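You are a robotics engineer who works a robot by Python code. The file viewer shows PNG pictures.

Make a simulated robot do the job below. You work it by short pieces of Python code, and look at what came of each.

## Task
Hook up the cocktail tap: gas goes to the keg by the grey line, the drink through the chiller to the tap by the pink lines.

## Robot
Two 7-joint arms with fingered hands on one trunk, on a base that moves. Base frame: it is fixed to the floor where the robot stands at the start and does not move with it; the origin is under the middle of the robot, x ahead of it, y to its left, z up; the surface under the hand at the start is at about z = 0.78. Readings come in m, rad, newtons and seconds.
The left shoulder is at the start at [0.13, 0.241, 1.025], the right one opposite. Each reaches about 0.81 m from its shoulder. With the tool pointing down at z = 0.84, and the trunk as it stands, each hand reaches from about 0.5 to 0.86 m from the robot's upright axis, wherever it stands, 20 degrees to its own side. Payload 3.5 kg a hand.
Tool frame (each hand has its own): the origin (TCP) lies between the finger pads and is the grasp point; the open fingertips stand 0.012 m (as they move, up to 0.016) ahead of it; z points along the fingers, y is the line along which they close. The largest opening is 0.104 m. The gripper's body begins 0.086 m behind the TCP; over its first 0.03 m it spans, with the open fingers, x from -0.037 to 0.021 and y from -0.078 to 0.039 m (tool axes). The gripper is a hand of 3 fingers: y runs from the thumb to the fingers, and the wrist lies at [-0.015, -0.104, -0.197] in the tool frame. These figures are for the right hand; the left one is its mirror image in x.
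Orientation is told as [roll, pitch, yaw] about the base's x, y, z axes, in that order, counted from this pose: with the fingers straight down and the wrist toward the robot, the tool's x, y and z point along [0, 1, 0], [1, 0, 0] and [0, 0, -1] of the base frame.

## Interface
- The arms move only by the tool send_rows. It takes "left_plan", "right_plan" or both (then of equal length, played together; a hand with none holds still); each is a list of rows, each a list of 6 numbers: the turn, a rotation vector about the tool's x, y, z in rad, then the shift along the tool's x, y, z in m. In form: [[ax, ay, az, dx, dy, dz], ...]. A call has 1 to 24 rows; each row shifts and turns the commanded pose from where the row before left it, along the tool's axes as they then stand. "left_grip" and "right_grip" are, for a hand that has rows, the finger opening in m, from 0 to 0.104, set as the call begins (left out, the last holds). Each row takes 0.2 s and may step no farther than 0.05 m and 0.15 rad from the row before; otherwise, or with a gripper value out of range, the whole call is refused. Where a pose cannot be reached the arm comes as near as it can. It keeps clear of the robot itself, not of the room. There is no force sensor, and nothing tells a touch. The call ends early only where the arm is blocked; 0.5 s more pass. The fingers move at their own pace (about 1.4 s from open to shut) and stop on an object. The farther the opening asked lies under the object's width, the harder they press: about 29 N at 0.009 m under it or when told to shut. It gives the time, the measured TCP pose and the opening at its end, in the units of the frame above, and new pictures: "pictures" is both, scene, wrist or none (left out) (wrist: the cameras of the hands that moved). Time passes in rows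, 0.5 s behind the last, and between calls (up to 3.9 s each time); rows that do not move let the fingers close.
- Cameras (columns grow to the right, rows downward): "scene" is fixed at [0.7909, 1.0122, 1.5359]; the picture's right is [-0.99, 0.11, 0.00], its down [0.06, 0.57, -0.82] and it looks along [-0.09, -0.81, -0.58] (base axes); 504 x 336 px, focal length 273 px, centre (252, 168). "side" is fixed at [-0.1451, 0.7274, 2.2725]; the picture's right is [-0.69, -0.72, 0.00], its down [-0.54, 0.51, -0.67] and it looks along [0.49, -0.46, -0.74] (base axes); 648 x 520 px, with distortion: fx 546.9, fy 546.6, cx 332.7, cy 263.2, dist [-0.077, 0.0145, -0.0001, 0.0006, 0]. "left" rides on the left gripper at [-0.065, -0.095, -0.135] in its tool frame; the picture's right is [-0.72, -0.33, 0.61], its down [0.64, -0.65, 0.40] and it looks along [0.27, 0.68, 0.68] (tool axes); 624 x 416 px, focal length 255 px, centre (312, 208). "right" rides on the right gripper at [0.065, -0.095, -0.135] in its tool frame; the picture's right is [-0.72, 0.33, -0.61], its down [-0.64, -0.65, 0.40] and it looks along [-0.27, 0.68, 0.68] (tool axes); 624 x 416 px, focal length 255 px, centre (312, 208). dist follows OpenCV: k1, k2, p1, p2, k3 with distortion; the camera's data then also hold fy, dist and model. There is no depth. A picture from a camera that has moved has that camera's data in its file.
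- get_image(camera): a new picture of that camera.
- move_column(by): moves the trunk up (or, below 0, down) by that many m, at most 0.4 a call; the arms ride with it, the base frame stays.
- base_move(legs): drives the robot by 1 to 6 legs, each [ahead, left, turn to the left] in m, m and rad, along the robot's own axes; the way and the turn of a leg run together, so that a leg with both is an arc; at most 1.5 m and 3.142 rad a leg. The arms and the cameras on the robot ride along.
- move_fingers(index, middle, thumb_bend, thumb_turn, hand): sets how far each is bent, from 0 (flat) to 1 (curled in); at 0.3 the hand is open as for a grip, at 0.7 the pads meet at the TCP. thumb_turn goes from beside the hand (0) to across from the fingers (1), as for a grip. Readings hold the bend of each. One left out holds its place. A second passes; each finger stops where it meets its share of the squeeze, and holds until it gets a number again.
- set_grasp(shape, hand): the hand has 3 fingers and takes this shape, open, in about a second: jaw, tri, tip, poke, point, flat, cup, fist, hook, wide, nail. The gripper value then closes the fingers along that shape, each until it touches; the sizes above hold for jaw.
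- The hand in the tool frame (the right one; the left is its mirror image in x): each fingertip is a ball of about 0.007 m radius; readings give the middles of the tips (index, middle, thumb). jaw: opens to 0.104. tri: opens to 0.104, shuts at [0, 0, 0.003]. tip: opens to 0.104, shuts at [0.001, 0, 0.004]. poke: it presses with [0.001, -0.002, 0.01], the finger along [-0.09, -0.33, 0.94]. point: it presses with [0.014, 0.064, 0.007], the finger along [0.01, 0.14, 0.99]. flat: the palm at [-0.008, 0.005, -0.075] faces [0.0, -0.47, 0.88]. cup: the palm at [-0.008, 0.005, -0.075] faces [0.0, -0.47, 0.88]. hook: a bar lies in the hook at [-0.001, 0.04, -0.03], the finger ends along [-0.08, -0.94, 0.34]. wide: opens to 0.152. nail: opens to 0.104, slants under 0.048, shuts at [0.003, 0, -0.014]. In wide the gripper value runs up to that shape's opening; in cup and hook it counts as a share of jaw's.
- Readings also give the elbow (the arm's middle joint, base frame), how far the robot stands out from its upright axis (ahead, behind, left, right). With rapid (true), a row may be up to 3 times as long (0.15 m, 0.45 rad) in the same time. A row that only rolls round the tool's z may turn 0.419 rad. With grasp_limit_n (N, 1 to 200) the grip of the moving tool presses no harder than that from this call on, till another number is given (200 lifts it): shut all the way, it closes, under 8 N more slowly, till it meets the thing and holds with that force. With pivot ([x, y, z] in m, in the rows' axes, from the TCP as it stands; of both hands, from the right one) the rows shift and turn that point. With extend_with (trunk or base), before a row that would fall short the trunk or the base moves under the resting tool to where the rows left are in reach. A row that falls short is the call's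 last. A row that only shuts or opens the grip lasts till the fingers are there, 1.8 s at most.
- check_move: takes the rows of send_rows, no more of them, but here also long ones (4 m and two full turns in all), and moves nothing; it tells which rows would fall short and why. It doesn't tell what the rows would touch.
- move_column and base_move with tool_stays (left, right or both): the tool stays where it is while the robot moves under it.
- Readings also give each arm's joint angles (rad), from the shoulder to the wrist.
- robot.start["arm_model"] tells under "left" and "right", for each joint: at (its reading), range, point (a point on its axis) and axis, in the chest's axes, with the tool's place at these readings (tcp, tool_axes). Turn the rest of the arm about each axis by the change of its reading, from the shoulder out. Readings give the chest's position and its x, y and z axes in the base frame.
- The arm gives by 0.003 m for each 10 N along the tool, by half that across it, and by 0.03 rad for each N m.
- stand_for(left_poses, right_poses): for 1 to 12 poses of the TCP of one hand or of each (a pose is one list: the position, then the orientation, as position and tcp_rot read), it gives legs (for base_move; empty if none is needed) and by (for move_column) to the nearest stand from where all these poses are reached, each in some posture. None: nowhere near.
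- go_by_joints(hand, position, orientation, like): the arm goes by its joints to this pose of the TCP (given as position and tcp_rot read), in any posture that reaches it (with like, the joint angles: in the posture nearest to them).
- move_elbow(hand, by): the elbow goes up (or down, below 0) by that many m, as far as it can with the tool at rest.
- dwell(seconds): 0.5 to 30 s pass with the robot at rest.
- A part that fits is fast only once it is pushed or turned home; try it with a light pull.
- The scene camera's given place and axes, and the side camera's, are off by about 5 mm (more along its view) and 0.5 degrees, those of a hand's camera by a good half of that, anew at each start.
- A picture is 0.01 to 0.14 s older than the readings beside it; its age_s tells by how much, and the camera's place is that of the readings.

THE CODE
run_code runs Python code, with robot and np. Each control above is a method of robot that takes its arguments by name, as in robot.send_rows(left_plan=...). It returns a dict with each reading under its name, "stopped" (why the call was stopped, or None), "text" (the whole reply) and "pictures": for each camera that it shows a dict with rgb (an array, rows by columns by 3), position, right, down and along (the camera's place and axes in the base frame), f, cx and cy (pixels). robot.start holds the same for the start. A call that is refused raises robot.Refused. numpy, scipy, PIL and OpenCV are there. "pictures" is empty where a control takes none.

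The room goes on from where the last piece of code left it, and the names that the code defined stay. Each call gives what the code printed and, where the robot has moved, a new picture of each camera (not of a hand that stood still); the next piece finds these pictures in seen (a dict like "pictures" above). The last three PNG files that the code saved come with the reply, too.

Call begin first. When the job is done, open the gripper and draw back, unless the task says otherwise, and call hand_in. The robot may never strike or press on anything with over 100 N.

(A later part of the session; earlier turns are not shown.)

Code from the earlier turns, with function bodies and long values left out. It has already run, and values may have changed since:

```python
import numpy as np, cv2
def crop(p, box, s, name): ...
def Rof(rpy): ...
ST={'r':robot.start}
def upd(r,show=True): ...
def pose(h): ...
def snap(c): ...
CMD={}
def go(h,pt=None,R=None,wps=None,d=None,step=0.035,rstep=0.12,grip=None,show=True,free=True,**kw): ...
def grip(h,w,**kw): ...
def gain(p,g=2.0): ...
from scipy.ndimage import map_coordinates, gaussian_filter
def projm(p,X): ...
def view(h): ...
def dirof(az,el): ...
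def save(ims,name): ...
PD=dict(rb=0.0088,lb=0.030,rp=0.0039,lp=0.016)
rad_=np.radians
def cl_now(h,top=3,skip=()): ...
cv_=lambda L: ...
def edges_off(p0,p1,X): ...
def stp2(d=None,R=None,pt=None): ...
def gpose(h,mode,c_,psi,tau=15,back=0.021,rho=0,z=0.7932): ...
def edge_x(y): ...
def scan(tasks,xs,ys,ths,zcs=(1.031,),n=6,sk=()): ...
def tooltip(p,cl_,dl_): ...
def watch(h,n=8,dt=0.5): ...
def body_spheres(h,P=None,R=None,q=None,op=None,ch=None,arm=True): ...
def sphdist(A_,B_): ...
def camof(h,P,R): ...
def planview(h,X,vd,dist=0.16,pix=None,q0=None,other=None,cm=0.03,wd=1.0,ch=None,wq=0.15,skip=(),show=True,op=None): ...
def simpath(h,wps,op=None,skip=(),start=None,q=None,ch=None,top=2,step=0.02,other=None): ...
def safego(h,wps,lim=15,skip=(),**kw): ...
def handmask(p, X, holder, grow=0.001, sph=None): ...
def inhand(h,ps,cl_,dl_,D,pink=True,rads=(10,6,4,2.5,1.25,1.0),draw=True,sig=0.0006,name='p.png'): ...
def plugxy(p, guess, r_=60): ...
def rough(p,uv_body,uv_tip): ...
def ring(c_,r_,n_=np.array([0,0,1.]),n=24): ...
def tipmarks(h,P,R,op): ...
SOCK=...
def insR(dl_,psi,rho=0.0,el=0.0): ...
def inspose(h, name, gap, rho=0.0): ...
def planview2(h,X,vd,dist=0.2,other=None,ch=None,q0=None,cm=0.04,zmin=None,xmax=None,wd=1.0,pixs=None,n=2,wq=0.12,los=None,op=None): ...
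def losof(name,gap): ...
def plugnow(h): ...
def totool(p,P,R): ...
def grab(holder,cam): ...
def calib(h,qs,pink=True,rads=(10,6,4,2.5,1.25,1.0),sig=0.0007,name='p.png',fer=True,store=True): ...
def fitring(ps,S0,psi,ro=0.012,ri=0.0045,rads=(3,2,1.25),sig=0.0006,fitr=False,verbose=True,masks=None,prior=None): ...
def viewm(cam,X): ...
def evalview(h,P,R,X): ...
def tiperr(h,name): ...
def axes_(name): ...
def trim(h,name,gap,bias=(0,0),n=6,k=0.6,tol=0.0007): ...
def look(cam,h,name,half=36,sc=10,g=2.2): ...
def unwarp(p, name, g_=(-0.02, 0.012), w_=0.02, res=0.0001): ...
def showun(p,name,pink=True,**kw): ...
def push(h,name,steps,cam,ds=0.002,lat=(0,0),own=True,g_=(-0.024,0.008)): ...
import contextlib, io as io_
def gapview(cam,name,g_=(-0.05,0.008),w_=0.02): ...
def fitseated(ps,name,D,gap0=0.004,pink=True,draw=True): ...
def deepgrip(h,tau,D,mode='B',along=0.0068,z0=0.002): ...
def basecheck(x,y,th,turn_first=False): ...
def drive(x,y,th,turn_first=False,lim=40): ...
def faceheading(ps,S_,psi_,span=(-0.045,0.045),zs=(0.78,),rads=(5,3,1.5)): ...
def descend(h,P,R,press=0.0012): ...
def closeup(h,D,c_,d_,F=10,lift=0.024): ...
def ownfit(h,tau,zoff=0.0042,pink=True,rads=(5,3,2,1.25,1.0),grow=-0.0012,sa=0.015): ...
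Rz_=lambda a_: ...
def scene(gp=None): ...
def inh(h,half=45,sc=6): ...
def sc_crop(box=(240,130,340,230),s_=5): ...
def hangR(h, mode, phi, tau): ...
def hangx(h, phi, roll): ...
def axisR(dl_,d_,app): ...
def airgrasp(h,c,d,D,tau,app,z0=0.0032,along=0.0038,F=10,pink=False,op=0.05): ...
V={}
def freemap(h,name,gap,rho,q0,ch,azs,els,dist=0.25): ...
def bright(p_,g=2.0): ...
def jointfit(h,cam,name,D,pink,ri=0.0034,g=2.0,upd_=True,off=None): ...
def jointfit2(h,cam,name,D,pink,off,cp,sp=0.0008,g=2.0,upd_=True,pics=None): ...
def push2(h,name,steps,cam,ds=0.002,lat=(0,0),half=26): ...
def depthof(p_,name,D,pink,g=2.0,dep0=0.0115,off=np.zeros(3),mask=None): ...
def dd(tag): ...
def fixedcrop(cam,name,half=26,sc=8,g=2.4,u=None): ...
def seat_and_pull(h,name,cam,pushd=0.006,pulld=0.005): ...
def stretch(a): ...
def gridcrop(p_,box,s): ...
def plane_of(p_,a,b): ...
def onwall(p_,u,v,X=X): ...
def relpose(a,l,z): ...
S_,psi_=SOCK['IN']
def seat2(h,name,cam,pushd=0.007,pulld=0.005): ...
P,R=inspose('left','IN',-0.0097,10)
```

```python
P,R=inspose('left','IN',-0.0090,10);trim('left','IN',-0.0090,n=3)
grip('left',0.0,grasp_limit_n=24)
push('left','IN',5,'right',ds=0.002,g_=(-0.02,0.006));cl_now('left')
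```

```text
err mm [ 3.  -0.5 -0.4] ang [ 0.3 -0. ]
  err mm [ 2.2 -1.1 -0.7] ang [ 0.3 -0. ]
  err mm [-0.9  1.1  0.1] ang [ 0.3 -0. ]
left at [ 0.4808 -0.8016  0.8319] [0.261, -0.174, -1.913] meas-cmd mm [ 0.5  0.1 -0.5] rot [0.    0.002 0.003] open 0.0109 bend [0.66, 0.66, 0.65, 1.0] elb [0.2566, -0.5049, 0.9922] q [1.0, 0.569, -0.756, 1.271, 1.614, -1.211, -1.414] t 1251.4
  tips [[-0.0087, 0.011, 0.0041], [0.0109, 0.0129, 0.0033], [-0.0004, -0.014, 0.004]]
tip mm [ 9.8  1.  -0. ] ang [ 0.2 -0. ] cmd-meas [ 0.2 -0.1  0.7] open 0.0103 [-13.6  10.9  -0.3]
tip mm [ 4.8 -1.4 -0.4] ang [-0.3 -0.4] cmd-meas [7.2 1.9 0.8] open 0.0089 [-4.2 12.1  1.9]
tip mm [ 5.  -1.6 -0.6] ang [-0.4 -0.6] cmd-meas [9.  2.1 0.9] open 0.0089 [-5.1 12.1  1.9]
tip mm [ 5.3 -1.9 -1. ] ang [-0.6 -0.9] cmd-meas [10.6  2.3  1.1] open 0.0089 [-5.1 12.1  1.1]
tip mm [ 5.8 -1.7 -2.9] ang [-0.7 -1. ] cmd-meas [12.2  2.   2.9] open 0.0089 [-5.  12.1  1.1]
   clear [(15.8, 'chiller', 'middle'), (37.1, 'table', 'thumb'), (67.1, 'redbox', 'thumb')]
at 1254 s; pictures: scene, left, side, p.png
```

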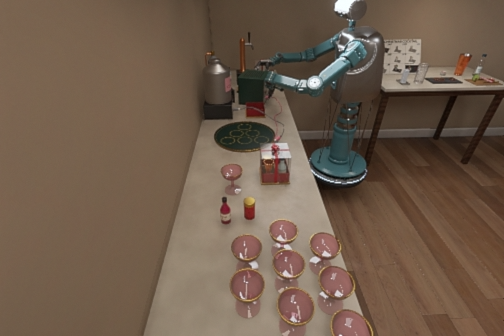

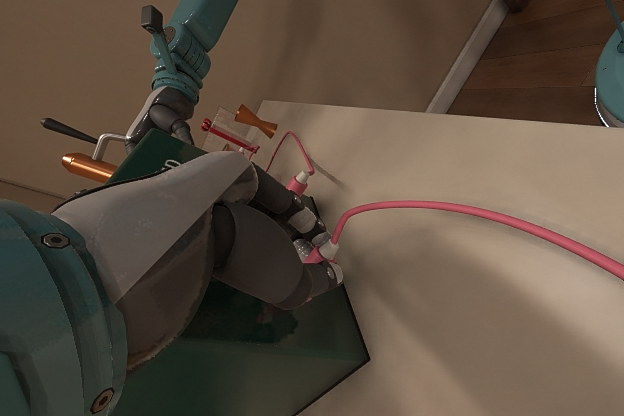

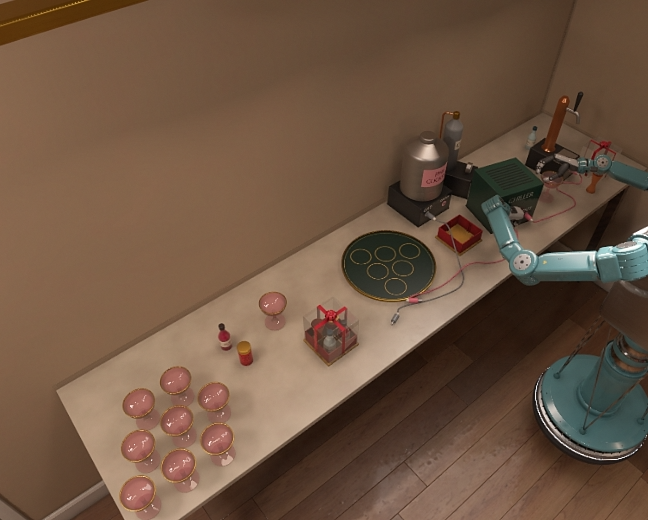

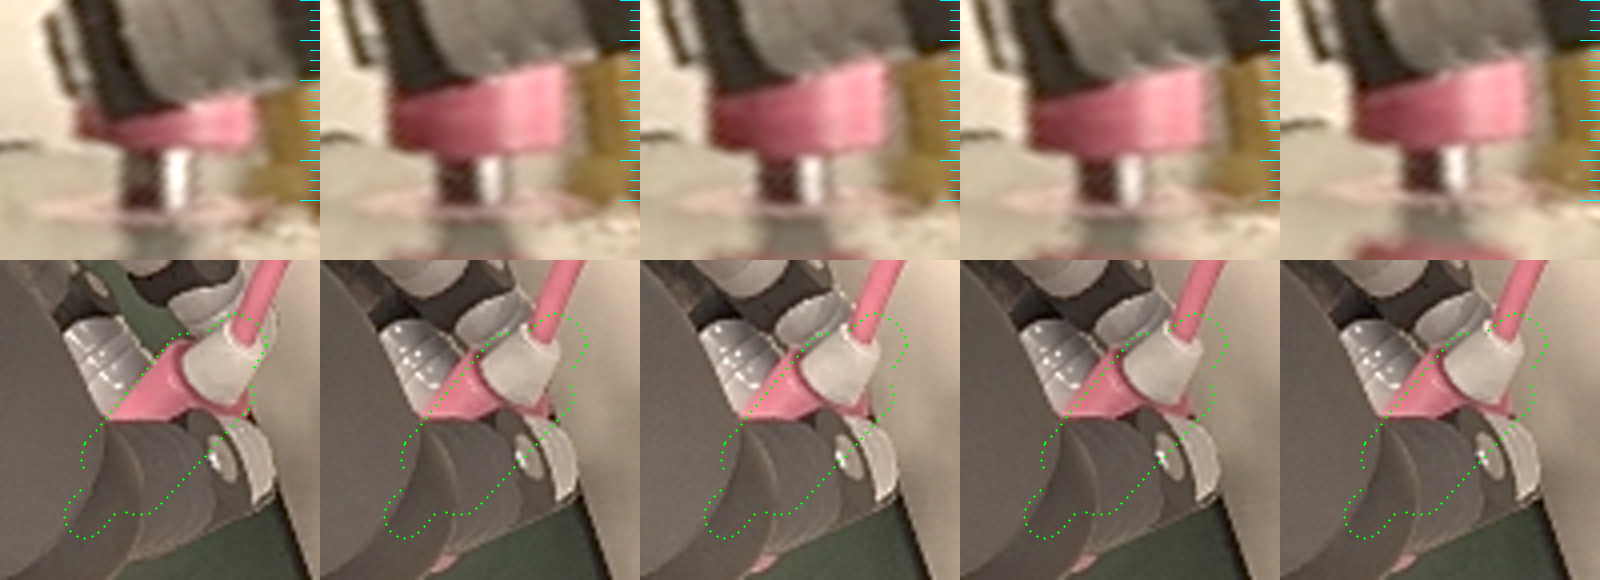

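```python
e_=dirof(psi_,0)
go('left',d=-0.0115*e_,step=0.004,show=False,free=False);grip('left',0.028)
gv=lambda:gapview('right','IN',g_=(-0.05,0.006),w_=0.016);ims=[gv()]
deepgrip('left',13,PD,'B',along=0.004,z0=0.0025)
P,R=inspose('left','IN',-0.0112,10);go('left',P,R,step=0.004,show=False,free=False);trim('left','IN',-0.0112,n=3)
grip('left',0.0,grasp_limit_n=18);ims.append(gv());cl_now('left')
for k in range(2):
    go('left',d=-0.0025*e_,step=0.002,show=False,free=False);ims.append(gv());print('pull',np.round(tiperr('left','IN')[0]*1000,1),np.round(axes_('IN')@(CMD['left'][0]-pose('left')[0])*1000,1),ST['r']['left_fingertips'])
save(ims,'a.png')
```

```text
left at [ 0.4792 -0.8002  0.8332] [0.261, -0.173, -1.911] meas-cmd mm [0.3 1.  0.8] rot [0.001 0.002 0.005] open 0.0287 bend [0.59, 0.59, 0.59, 1.0] elb [0.2553, -0.5057, 0.9962] q [0.997, 0.572, -0.75, 1.276, 1.613, -1.215, -1.414] t 1256.5
  tips [[-0.006, 0.0218, 0.0041], [0.011, 0.0217, 0.004], [-0.0003, -0.0221, 0.0032]]
  err mm [ 0.4  0.7 -0.7] ang [0.  0.1]
  err mm [ 0.2 -0.2 -0.8] ang [0.  0.1]
  err mm [-0.2 -0.1 -0.5] ang [0.  0.1]
left at [ 0.4851 -0.804   0.8317] [0.229, -0.172, -1.918] meas-cmd mm [ 0.1  0.4 -1.4] rot [ 0.002 -0.003  0.   ] open 0.0119 bend [0.66, 0.65, 0.66, 1.0] elb [0.2647, -0.5196, 0.9982] q [1.038, 0.532, -0.761, 1.192, 1.621, -1.255, -1.429] t 1260.0
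  tips [[-0.0045, 0.0134, 0.004], [0.011, 0.0144, 0.0044], [-0.0005, -0.0124, 0.003]]
   clear [(8.3, 'chiller', 'middle'), (39.1, 'table', 'thumb'), (63.8, 'redbox', 'thumb')]
pull [ 9.7 -0.2  0.3] [-1.3 -0.   0.7] [[-0.0045, 0.0134, 0.004], [0.011, 0.0144, 0.0044], [-0.0005, -0.0124, 0.003]]
pull [ 9.2 -0.1  0.6] [-3.3  0.   0.5] [[-0.0045, 0.0134, 0.004], [0.011, 0.0144, 0.0044], [-0.0005, -0.0124, 0.003]]
at 1261 s; pictures: scene, left, side, a.png
```

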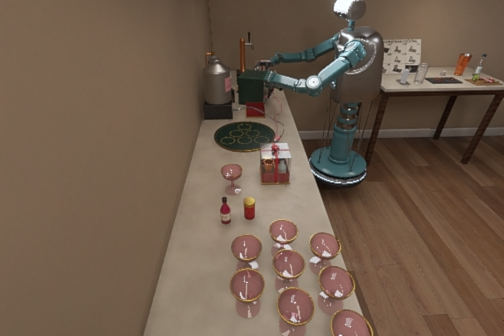

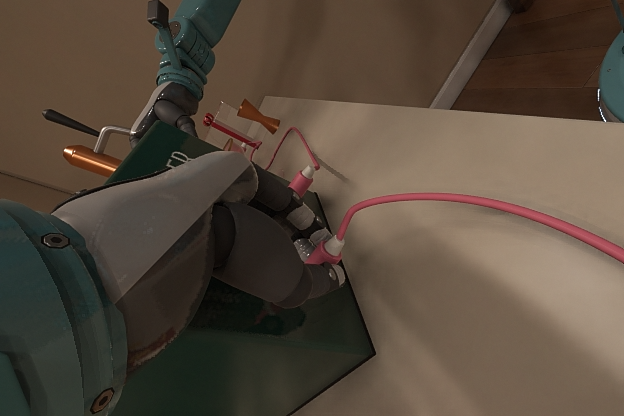

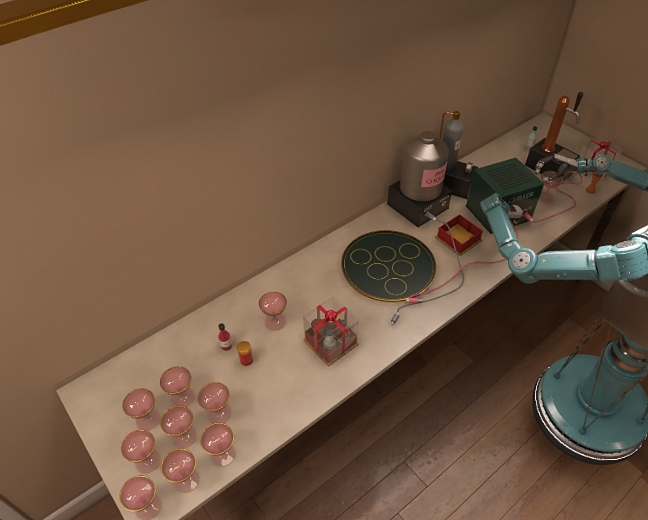

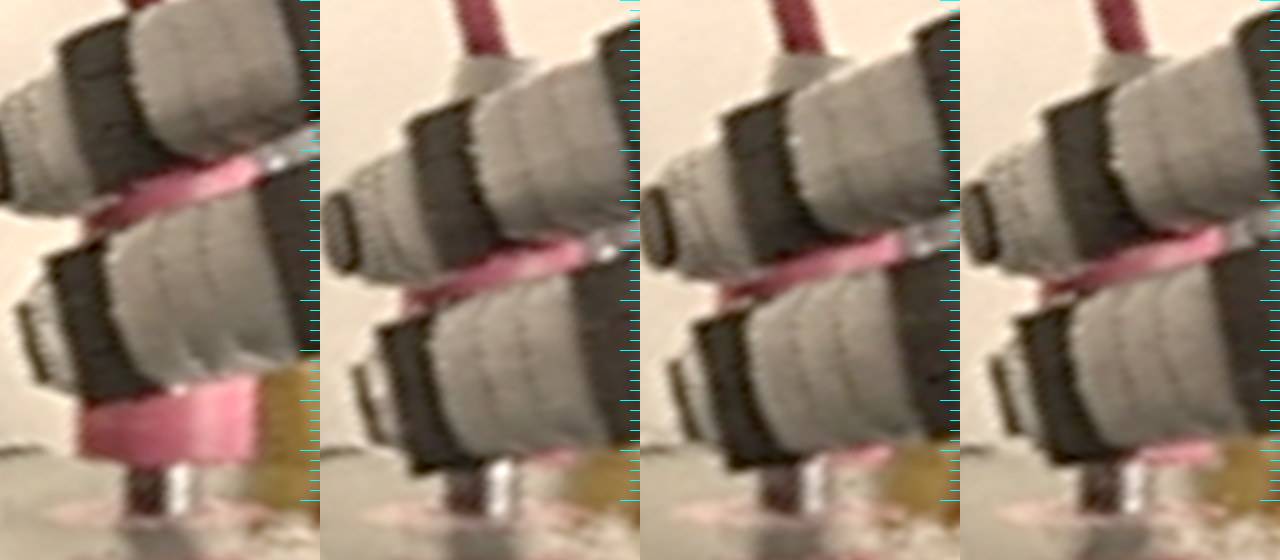

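```python
go('left',d=0.005*e_,step=0.002,show=False,free=False);grip('left',0.028)
Pn,Rn=CMD['left']
ok=safego('left',[(Pn-0.03*Rn[:,2],Rn),(Pn-0.03*Rn[:,2]+[-0.04,0.02,0.12],Rn),(np.array([0.42,-0.55,1.08]),Rof([0,-0.1,-0.8]))],lim=3,step=0.025)
im=gapview('right','IN',g_=(-0.05,0.006),w_=0.016);save([im,gapview('right','OUT',g_=(-0.05,0.006),w_=0.016)],'a.png')
Pn,Rn=CMD['right'];Pr,bh=relpose(0.47,-0.28,1.15)
ok=safego('right',[(Pn+[-0.03,0,0.10],Rn),(Pr,Rof([0.3,-0.4,bh+0.3]))],lim=25)
pL=view('left');crop(snap('side'),(370,200,560,340),7,'b.png')
```

```text
left at [ 0.4841 -0.8043  0.8326] [0.231, -0.174, -1.917] meas-cmd mm [-0.9  0.1 -0.5] rot [-0.001 -0.004  0.002] open 0.0264 bend [0.59, 0.59, 0.6, 1.0] elb [0.2646, -0.5218, 0.9967] q [1.038, 0.532, -0.757, 1.194, 1.62, -1.255, -1.428] t 1264.1
  tips [[-0.0063, 0.0208, 0.0038], [0.0113, 0.0203, 0.0037], [0.0003, -0.0225, 0.0029]]
 seg 0 ikerr 0.0000 margin 0.72 q [ 1.06  0.58 -0.75  1.28  1.64 -1.29 -1.35] [(11.6, 'chiller', 'middle'), (53.6, 'table', 'thumb')] other 181
 seg 1 ikerr 0.0000 margin 0.60 q [ 1.17  0.73 -0.68  1.61  1.72 -1.41 -1.04] [(21.3, 'chiller', 'middle'), (79.5, 'redbox', 'thumb')] other 185
 seg 2 ikerr 0.0000 margin 0.56 q [ 1.01  1.54 -0.45  1.95  1.79 -1.2  -0.12] [(69.3, 'chiller', 'middle'), (165.6, 'redbox', 'thumb')] other 242
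left at [ 0.4198 -0.5514  1.0796] [0.0, -0.104, -0.8] meas-cmd mm [-0.2 -1.4 -0.4] rot [-0.003 -0.003 -0.   ] open 0.0264 bend [0.59, 0.59, 0.6, 1.0] elb [0.1278, -0.3118, 1.1604] q [0.951, 1.546, -0.396, 1.955, 1.794, -1.192, -0.12] t 1268.2
 seg 0 ikerr 0.0002 margin 0.94 q [ 1.25  0.71 -1.04  1.58  1.54 -0.43  0.5 ] [(42.1, 'chiller', 'index'), (63.6, 'glass1', 'thumb')] other 371
 seg 1 ikerr 0.0001 margin 0.34 q [ 1.48  1.51 -0.85  2.17  1.68 -0.89  0.48] [(101.7, 'chiller', 'thumb'), (149.6, 'glass1', 'thumb'), (163.4, 'tower', 'palm')] other 371
right at [ 0.2647 -1.1919  1.1493] [0.297, -0.397, 0.049] meas-cmd mm [-1.9  1.2 -0.7] rot [-0.003  0.003  0.001] open 0.028 bend [0.6, 0.6, 0.59, 1.0] elb [-0.1409, -1.359, 1.1668] q [1.569, 1.515, -0.932, 2.176, 1.688, -0.887, 0.476] t 1271.1
at 1271 s; pictures: scene, right, left, side, a.png, b.png
```

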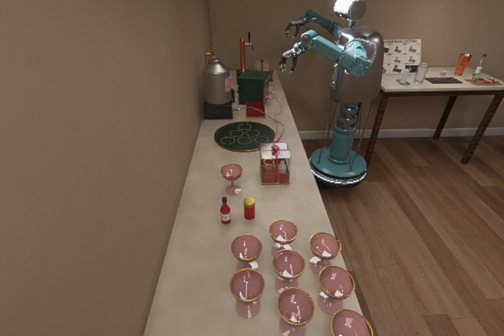

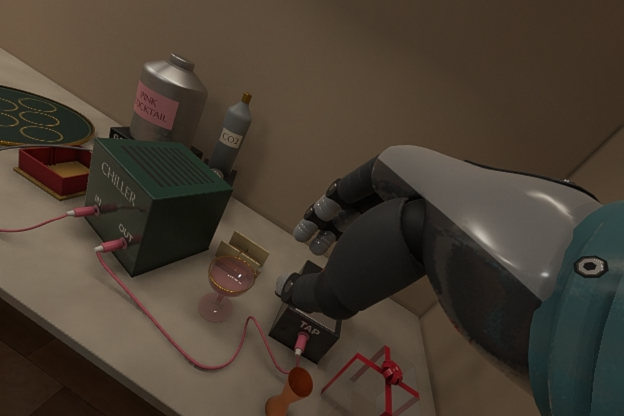

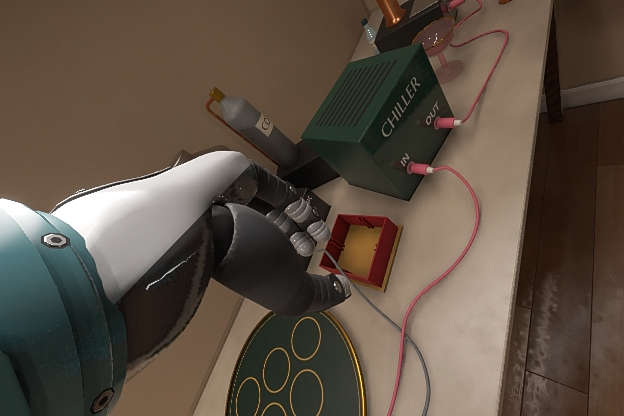

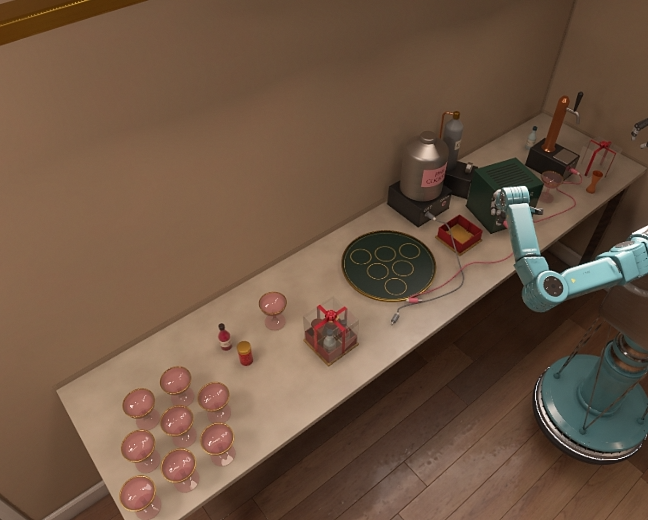

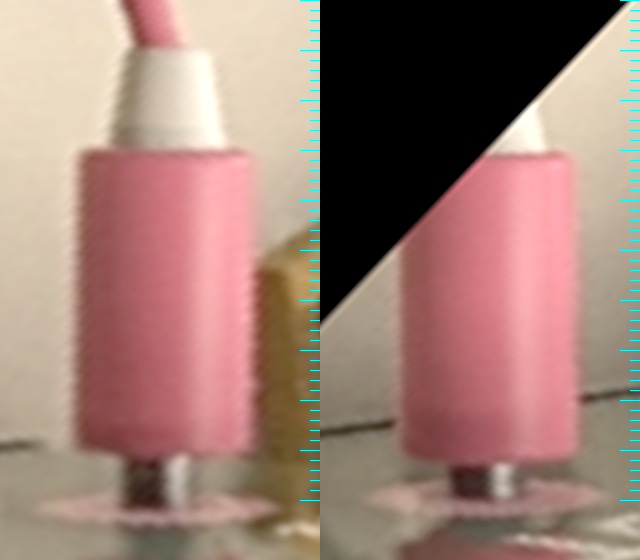

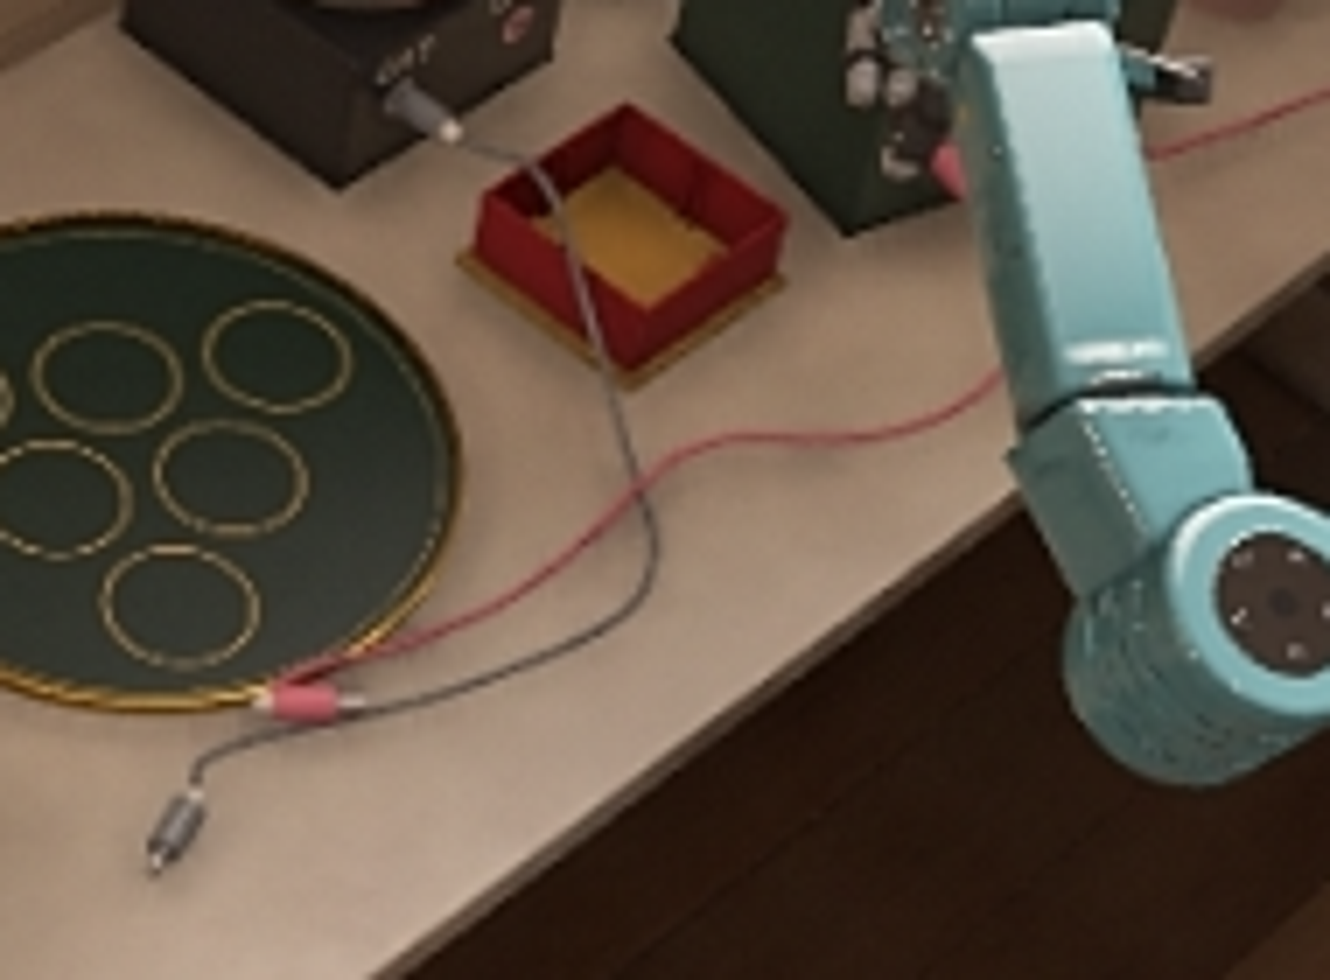

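```python
Xm=(SOCK['IN'][0]+SOCK['OUT'][0])/2;print(SOCK['OUT'])
L_=np.array([SOCK['IN'][0]-0.002*e_,SOCK['OUT'][0]-0.002*e_])
vv=planview2('left',Xm,dirof(psi_,rad_(-85)),dist=0.25,cm=0.04,wd=6,pixs=[(230,90),(150,150),(120,320),(170,220)],los=L_,n=3)
vr=planview2('right',Xm,dirof(psi_,rad_(-85)),dist=0.25,cm=0.04,wd=6,pixs=[(230,90),(150,150),(120,320),(170,220)],los=L_,n=3)
```

```text
(array([ 0.4741, -0.9113,  0.8288]), np.float64(-0.35255650890285456))
view left P [ 0.38  -0.817  0.924] rpy [0.22 0.85 0.89] q [ 1.79  0.55 -1.73  1.46  1.88 -1.52  1.87] pix [392.  91.] dist 0.248 az/el [-20. -85.] cost 0.09 occ [0 0] [(57.3, 'chiller', 'palm'), (118.8, 'table', 'index')] other 358
view left P [ 0.42  -0.771  0.925] rpy [0.23 0.51 0.8 ] q [ 1.93  0.5  -1.9   1.47  1.71 -1.58  1.86] pix [471. 150.] dist 0.249 az/el [-20. -85.] cost 0.11 occ [0 0] [(38.4, 'chiller', 'index'), (113.8, 'redbox', 'index')] other 351
view left P [ 0.437 -0.789  0.913] rpy [0.01 0.4  0.94] q [ 1.87  0.53 -1.83  1.6   1.5  -1.53  2.25] pix [453. 218.] dist 0.250 az/el [-20. -85.] cost 0.12 occ [0 0] [(39.1, 'chiller', 'index'), (108.4, 'redbox', 'index')] other 351
view right P [ 0.377 -0.839  0.93 ] rpy [-0.22  0.85 -1.47] q [ 1.75 -0.06 -1.67  0.99  1.9  -1.51  2.09] pix [232.  91.] dist 0.249 az/el [-19. -85.] cost 0.12 occ [0 0] [(45.7, 'chiller', 'palm'), (123.5, 'table', 'index')] other 252
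view right P [ 0.38  -0.883  0.93 ] rpy [-0.22  0.53 -1.52] q [ 1.87 -0.13 -1.83  0.96  1.87 -1.63  2.19] pix [154. 150.] dist 0.250 az/el [-18. -85.] cost 0.18 occ [0 0] [(38.7, 'chiller', 'index'), (128.0, 'table', 'index')] other 246
view right P [ 0.403 -0.884  0.924] rpy [-0.01  0.42 -1.63] q [ 1.87 -0.15 -1.83  1.05  1.7  -1.59  2.53] pix [170. 216.] dist 0.255 az/el [-19. -85.] cost 0.23 occ [0 0] [(39.0, 'chiller', 'index'), (124.8, 'table', 'index')] other 238
at 1271 s; pictures: none, as the robot has not moved
```

```python
Pv,Rv,qv=vv[0]
ok=safego('left',[(np.array([0.38,-0.68,1.08]),Rof([0.1,0.3,0.2])),(Pv+[0,0,0.10],Rv),(Pv,Rv)],lim=25)
save([gapview('left','IN',g_=(-0.05,0.006),w_=0.016),gapview('left','OUT',g_=(-0.05,0.006),w_=0.016)],'a.png')
p_=gapview.last;u=projm(p_,Xm)[0].astype(int);crop(gain(p_,2.0),(max(0,u[0]-90),max(0,u[1]-90),u[0]+90,u[1]+90),6,'b.png')
```

```text
seg 0 ikerr 0.0002 margin 0.00 q [ 1.87  0.87 -1.24  1.98  1.46 -2.01  1.43] [(174.3, 'chiller', 'index'), (254.5, 'redbox', 'middle')] other 371
 seg 1 ikerr 0.0000 margin 0.00 q [ 1.77  0.54 -1.36  1.43  1.83 -1.86  1.95] [(93.2, 'chiller', 'index'), (215.2, 'redbox', 'middle')] other 351
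 seg 2 ikerr 0.0000 margin 0.18 q [ 1.62  0.56 -1.47  1.46  1.72 -1.67  1.9 ] [(57.3, 'chiller', 'palm'), (118.8, 'table', 'index')] other 352
left at [ 0.3809 -0.8171  0.9221] [0.226, 0.851, 0.893] meas-cmd mm [ 0.8  0.4 -2.3] rot [0.003 0.002 0.002] open 0.0264 bend [0.59, 0.59, 0.6, 1.0] elb [0.3139, -0.5315, 1.1482] q [1.707, 0.56, -1.613, 1.454, 1.803, -1.585, 1.885] t 1275.3
at 1275 s; pictures: scene, left, side, a.png, b.png
```

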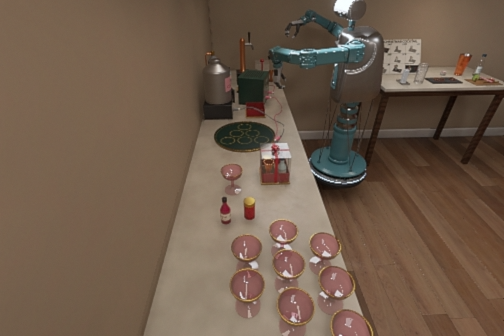

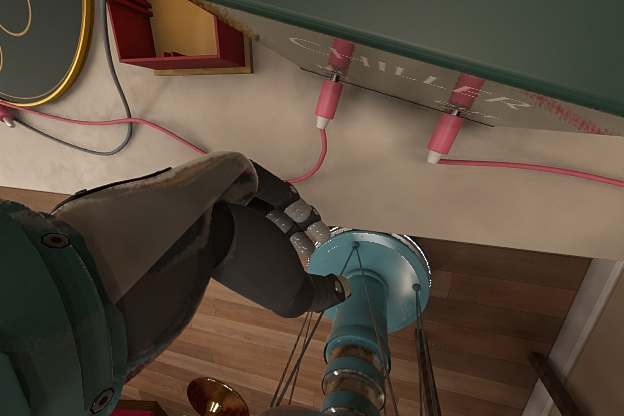

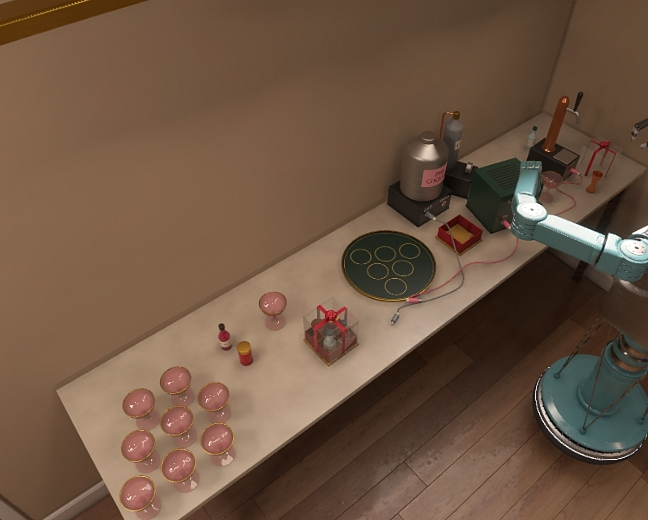

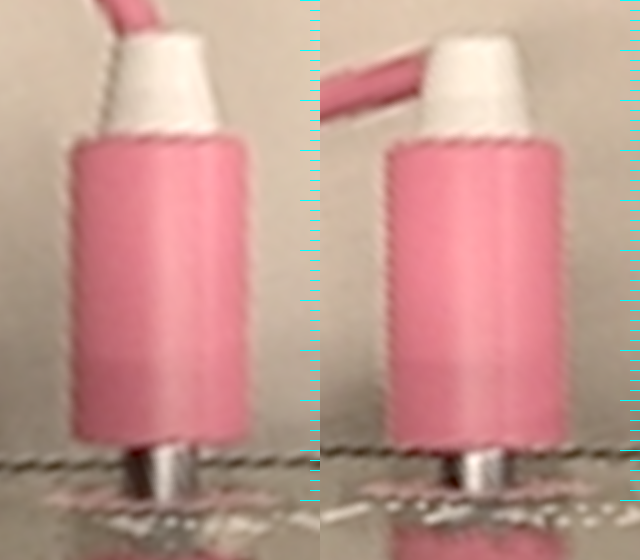

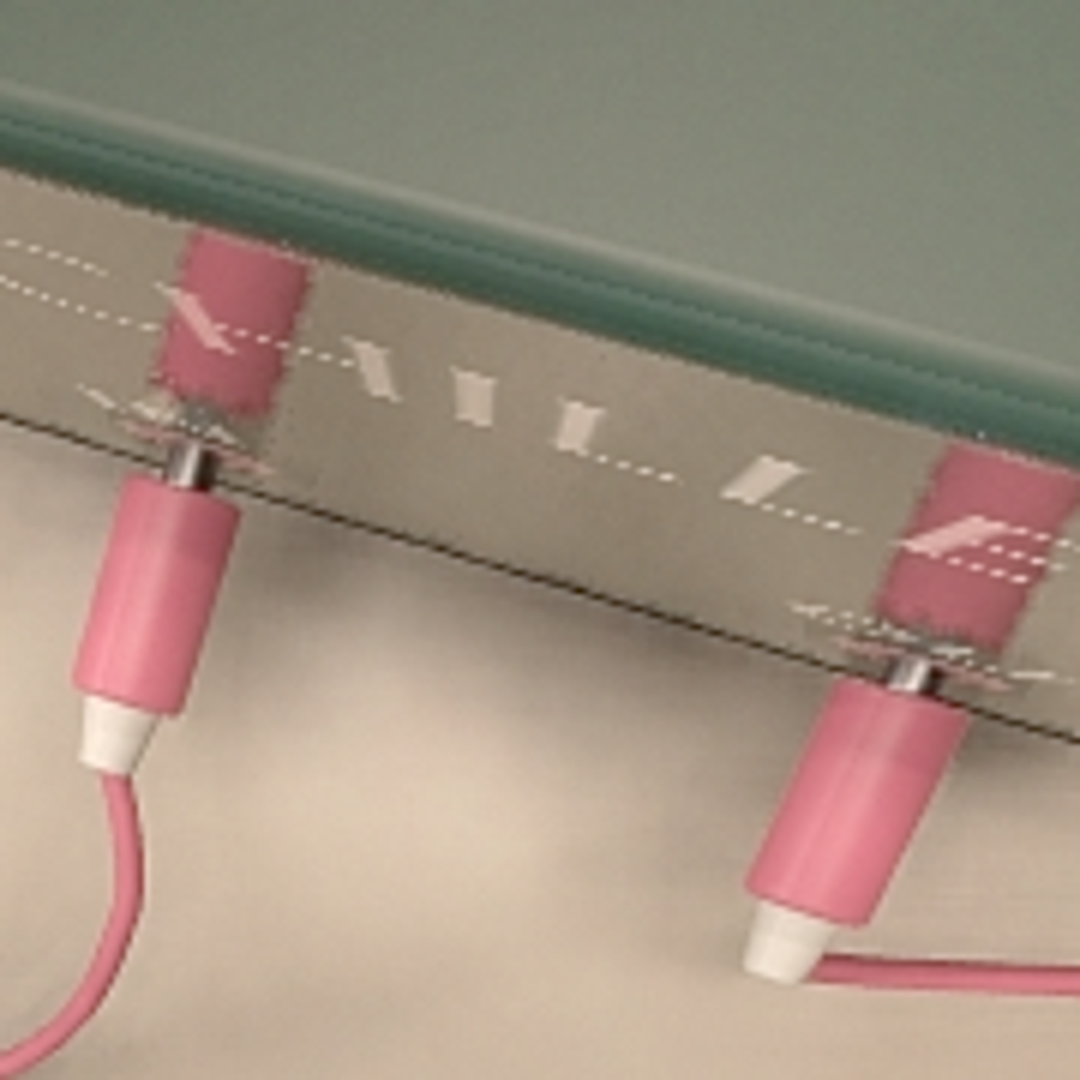

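```python
VTOP=(Pv,Rv)
deepgrip('left',15,PD,'B',along=0.0042,z0=0.0025)
P,R=inspose('left','IN',-0.0106,5)
ok=safego('left',[(Pv+[0,0,0.10],Rv),(np.array([0.40,-0.72,1.05]),Rof([0.1,0.2,-0.4])),(P+[-0.03,0.01,0.12],R),(P-0.03*R[:,2],R)],lim=12)
Pv2,Rv2,_=V['INr',-32][0]
ok2=safego('right',[(Pv2+[-0.03,0,0.10],Rv2),(Pv2+[-0.003,0,0.008],Rv2)],lim=25,step=0.04)
if ok and ok2:
    go('left',P,R,step=0.008,show=False);trim('left','IN',-0.0106,n=4);ims=[gv()]
    grip('left',0.0,grasp_limit_n=20);ims.append(gv());A_=axes_('IN')
    go('left',d=0.005*e_,step=0.002,show=False,free=False);ims.append(gv());print(np.round(A_@(CMD['left'][0]-pose('left')[0])*1000,1))
    for dv in([0,0.002,0],[0,-0.004,0],[0.001,0.002,0.002],[0,0,-0.004],[0,0,0.002]):
        go('left',d=np.array(dv)@A_,show=False,free=False)
    ims.append(gv());print(np.round(A_@(CMD['left'][0]-pose('left')[0])*1000,1),ST['r']['left_fingertips'])
    go('left',d=-0.0055*e_,step=0.003,show=False,free=False);grip('left',0.028);ims.append(gv());save(ims,'a.png')
```

```text
seg 0 ikerr 0.0000 margin 0.26 q [ 1.89  0.55 -1.55  1.43  1.94 -1.75  1.92] [(57.9, 'chiller', 'palm'), (134.9, 'table', 'index'), (215.2, 'redbox', 'middle')] other 352
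 seg 1 ikerr 0.0000 margin 0.25 q [ 2.05  0.9  -1.58  2.03  1.43 -1.52  0.94] [(93.2, 'chiller', 'index'), (213.5, 'redbox', 'middle')] other 331
 seg 2 ikerr 0.0001 margin 0.48 q [ 1.57  0.84 -1.38  1.57  1.96 -1.02 -1.14] [(40.3, 'chiller', 'middle'), (139.3, 'redbox', 'thumb')] other 371
 seg 3 ikerr 0.0000 margin 0.91 q [ 1.4   0.73 -1.39  1.36  1.95 -0.95 -1.35] [(16.5, 'chiller', 'middle'), (68.9, 'table', 'thumb'), (85.1, 'redbox', 'thumb')] other 371
left at [ 0.4793 -0.7962  0.8629] [0.258, -0.091, -1.916] meas-cmd mm [1.2 2.9 1.8] rot [-0.002  0.005  0.002] open 0.0264 bend [0.59, 0.59, 0.6, 1.0] elb [0.2861, -0.4744, 1.0814] q [1.405, 0.737, -1.389, 1.36, 1.967, -0.955, -1.358] t 1282.6
 seg 0 ikerr 0.0001 margin 0.35 q [ 1.27  0.73 -1.09  1.58  1.55 -0.39  0.51] [(82.8, 'chiller', 'thumb'), (138.8, 'glass1', 'thumb'), (165.6, 'tower', 'palm')] other 211
 seg 1 ikerr 0.0002 margin 0.95 q [ 1.07  0.55 -0.94  1.31  1.8  -0.41 -0.01] [(41.9, 'chiller', 'index'), (51.6, 'glass1', 'thumb')] other 183
right at [ 0.4986 -1.0339  0.9396] [0.911, -0.397, -0.093] meas-cmd mm [-2.2  1.8  0.4] rot [ 0.001  0.001 -0.001] open 0.028 bend [0.6, 0.6, 0.59, 1.0] elb [0.0728, -1.2509, 1.0054] q [1.079, 0.557, -0.974, 1.311, 1.833, -0.387, -0.028] t 1285.4
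  err mm [-0.6 -0.2  0.3] ang [ 0.1 -0.2]
  err mm [-0.7 -0.2  0.2] ang [ 0.1 -0.2]
left at [ 0.4841 -0.8038  0.8324] [0.258, -0.09, -1.916] meas-cmd mm [-0.6  0.3  0.2] rot [-0.001  0.003  0.001] open 0.0117 bend [0.66, 0.65, 0.65, 1.0] elb [0.2846, -0.4915, 1.0653] q [1.346, 0.679, -1.382, 1.272, 1.958, -0.93, -1.421] t 1288.0
  tips [[-0.0059, 0.0123, 0.0036], [0.0107, 0.013, 0.0043], [-0.0006, -0.0141, 0.0034]]
[5.1 0.9 0.9]
[3.9 2.2 0.7] [[-0.0062, 0.0128, 0.0042], [0.0109, 0.0128, 0.0044], [-0.0014, -0.0123, 0.0026]]
left at [ 0.4834 -0.8059  0.8317] [0.266, -0.088, -1.919] meas-cmd mm [-1.8 -1.6 -0.5] rot [-0.002 -0.005 -0.001] open 0.0266 bend [0.59, 0.59, 0.6, 1.0] elb [0.2863, -0.4918, 1.0686] q [1.358, 0.682, -1.407, 1.272, 1.976, -0.913, -1.433] t 1293.6
  tips [[-0.0061, 0.0209, 0.0036], [0.0111, 0.0209, 0.0043], [-0.0005, -0.0217, 0.0035]]
at 1294 s; pictures: scene, right, left, side, a.png
```

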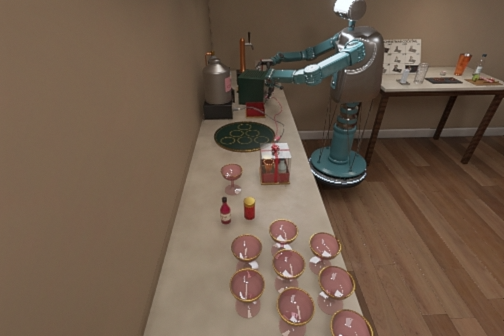

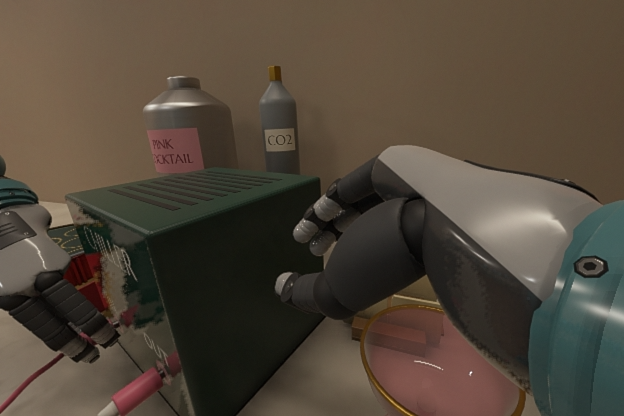

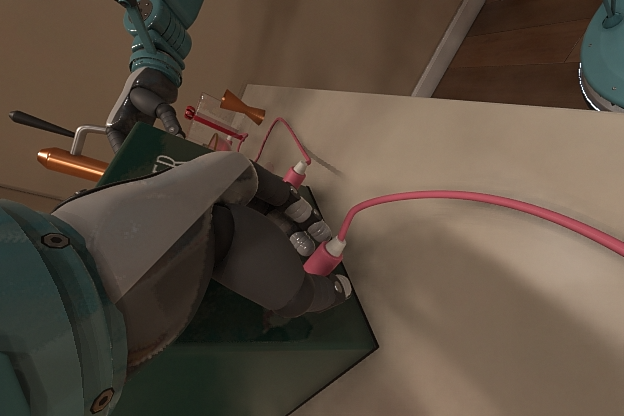

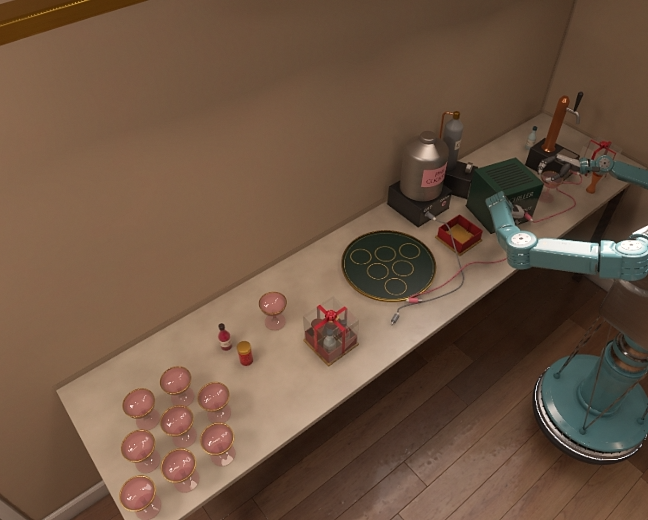

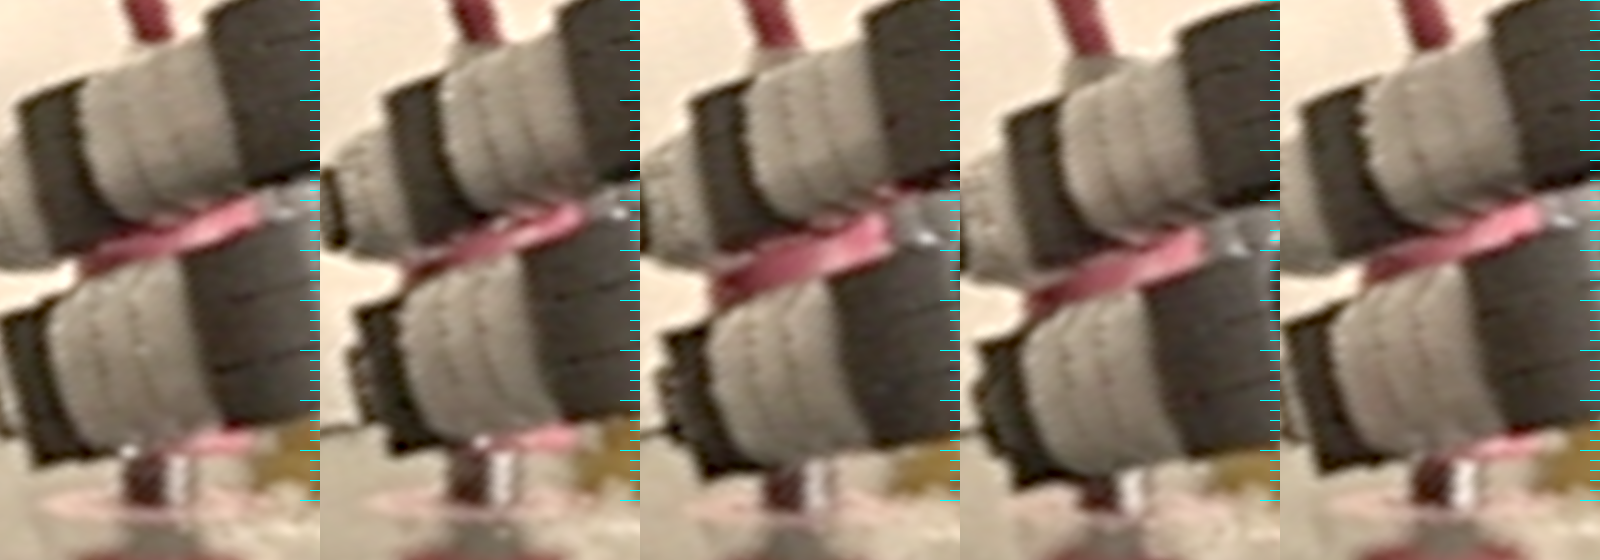

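```python
def gapmeas(p_,name,pink=True):
    with contextlib.redirect_stdout(io_.StringIO()): im,k_=unwarp(p_,name,g_=(-0.05,0.006),w_=0.016)
    ch=(im[...,0]-im[...,1])/(im.sum(2)/3+10) if pink else im.sum(2)/3
    rows=slice(200,380);prof=ch[rows].mean(0);cols=np.where(prof>0.5*(prof.max()+prof.min()))[0];c0=int(round(cols.mean())) if pink else 160
    side=np.r_[c0-75:c0-52,c0+52:c0+75];pr=ch[:,side].mean(1);g=np.gradient(gaussian_filter(pr,3))
    yf=400+np.argmin(g[400:480]);yr=100+np.argmax(g[100:200])
    ro=np.r_[c0-105:c0-50,c0+50:c0+105];pr2=gaussian_filter(ch[:,ro].mean(1),3);w=pr2[yf+22:545]-np.percentile(pr2[yf+22:545],20);w=np.clip(w-0.4*w.max(),0,None);yc=yf+22+(w*np.arange(len(w))).sum()/w.sum()
    print(name,'body rear %d front %d ring %.0f gap %.1f mm'%(yr,yf,yc,(yc-(yf+yr+300)/2)/10))
Pn,Rn=CMD['left'];go('left',Pn-0.035*Rn[:,2]-0.01*e_,Rn,step=0.012,show=False)
im=gv();gapmeas(gapview.last,'IN');gapmeas(p_,'IN');gapmeas(p_,'OUT');save(im,'a.png')
```

```text
IN body rear 155 front 456 ring 504 gap 4.9 mm
IN body rear 137 front 445 ring 500 gap 5.9 mm
OUT body rear 141 front 457 ring 538 gap 8.9 mm
at 1295 s; pictures: scene, left, side, a.png
```

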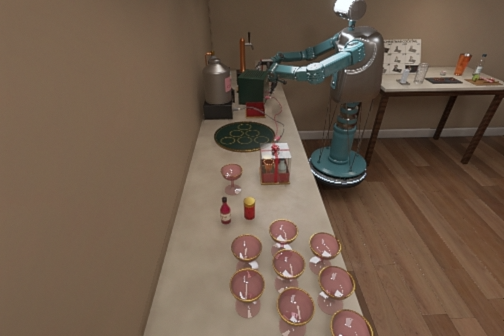

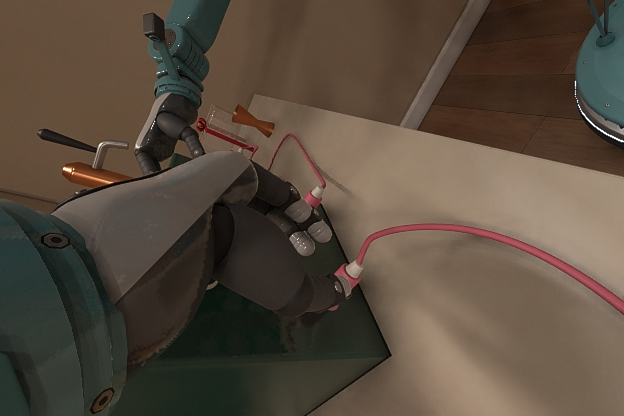

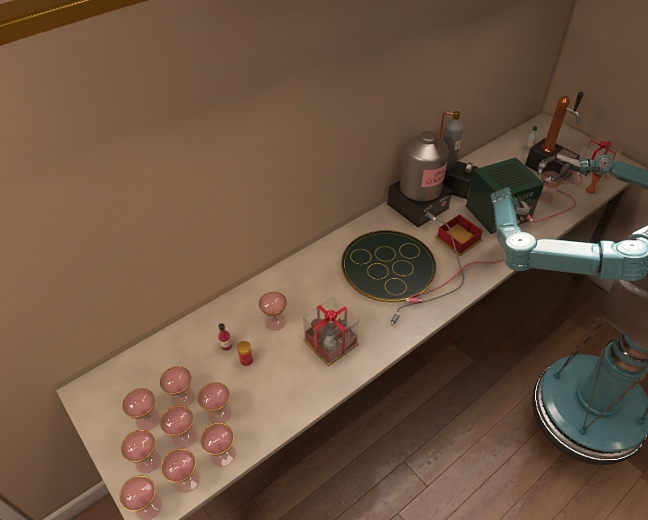

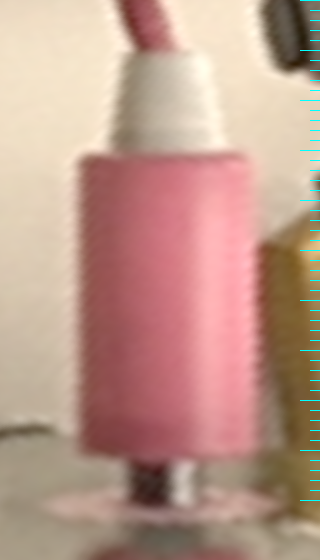

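```python
def wigglepush(h,name,dep,rho,tau=15,over=0.0055,amp=0.0025,rounds=2,F=22,D=PD):
    S_,psi_=SOCK[name];e_=dirof(psi_,0);A_=axes_(name)
    deepgrip(h,tau,D,'B',along=0.0045,z0=0.0025);P,R=inspose(h,name,-dep,rho)
    go(h,P,R,step=0.008,show=False,grip=0.028);trim(h,name,-dep,n=3)
    grip(h,0.0,grasp_limit_n=F);go(h,d=over*e_,step=0.002,show=False,free=False)
    for r_ in range(rounds):
        p0,R_=CMD[h];go(h,wps=[(p0+amp*(np.cos(a)*A_[1]+np.sin(a)*A_[2]),R_) for a in np.arange(0,4*np.pi,np.pi/2)]+[(p0,R_)],show=False,free=False)
        print('cmd-meas',np.round(A_@(CMD[h][0]-pose(h)[0])*1000,1),'hand',np.round(tiperr(h,name)[0]*1000,1),np.round(np.array(ST['r'][h+'_fingertips'])[:,0]*1000,1))
    go(h,d=-(over-0.001)*e_,step=0.003,show=False,free=False);grip(h,0.028)
    Pn,Rn=CMD[h];go(h,Pn-0.035*Rn[:,2]-0.01*e_,Rn,step=0.012,show=False)
wigglepush('left','IN',0.0111,5)
im=gv();gapmeas(gapview.last,'IN');save(im,'a.png')
```

```text
err mm [-0.4 -3.4 -0.9] ang [-0.   0.2]
  err mm [-0.3 -0.3 -0.9] ang [-0.   0.2]
  err mm [-0.7  1.3  0.5] ang [-0.   0.2]
left at [ 0.4845 -0.8029  0.8322] [0.266, -0.088, -1.919] meas-cmd mm [-0.9  0.3 -0.8] rot [-0.002 -0.003 -0.   ] open 0.0133 bend [0.66, 0.65, 0.65, 1.0] elb [0.2864, -0.49, 1.0658] q [1.342, 0.684, -1.377, 1.276, 1.955, -0.927, -1.426] t 1298.3
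  tips [[-0.0058, 0.0132, 0.004], [0.0114, 0.0139, 0.003], [-0.0004, -0.0139, 0.0033]]
cmd-meas [4.  0.  0.3] hand [12.9  0.9  0.4] [-6.7  9.8 -1.1]
cmd-meas [ 3.9 -0.5  0.8] hand [13.   1.6 -0. ] [-7.3 10.1 -1.1]
left at [ 0.4858 -0.802   0.8341] [0.265, -0.089, -1.92] meas-cmd mm [-0.6  1.5  1.1] rot [-0.002 -0.002 -0.001] open 0.0283 bend [0.59, 0.59, 0.59, 1.0] elb [0.2865, -0.4906, 1.0671] q [1.349, 0.684, -1.386, 1.269, 1.965, -0.929, -1.433] t 1305.8
  tips [[-0.0062, 0.0213, 0.0041], [0.011, 0.0219, 0.0041], [0.0002, -0.0223, 0.0028]]
IN body rear 169 front 469 ring 508 gap 3.9 mm
at 1307 s; pictures: scene, left, side, a.png
```

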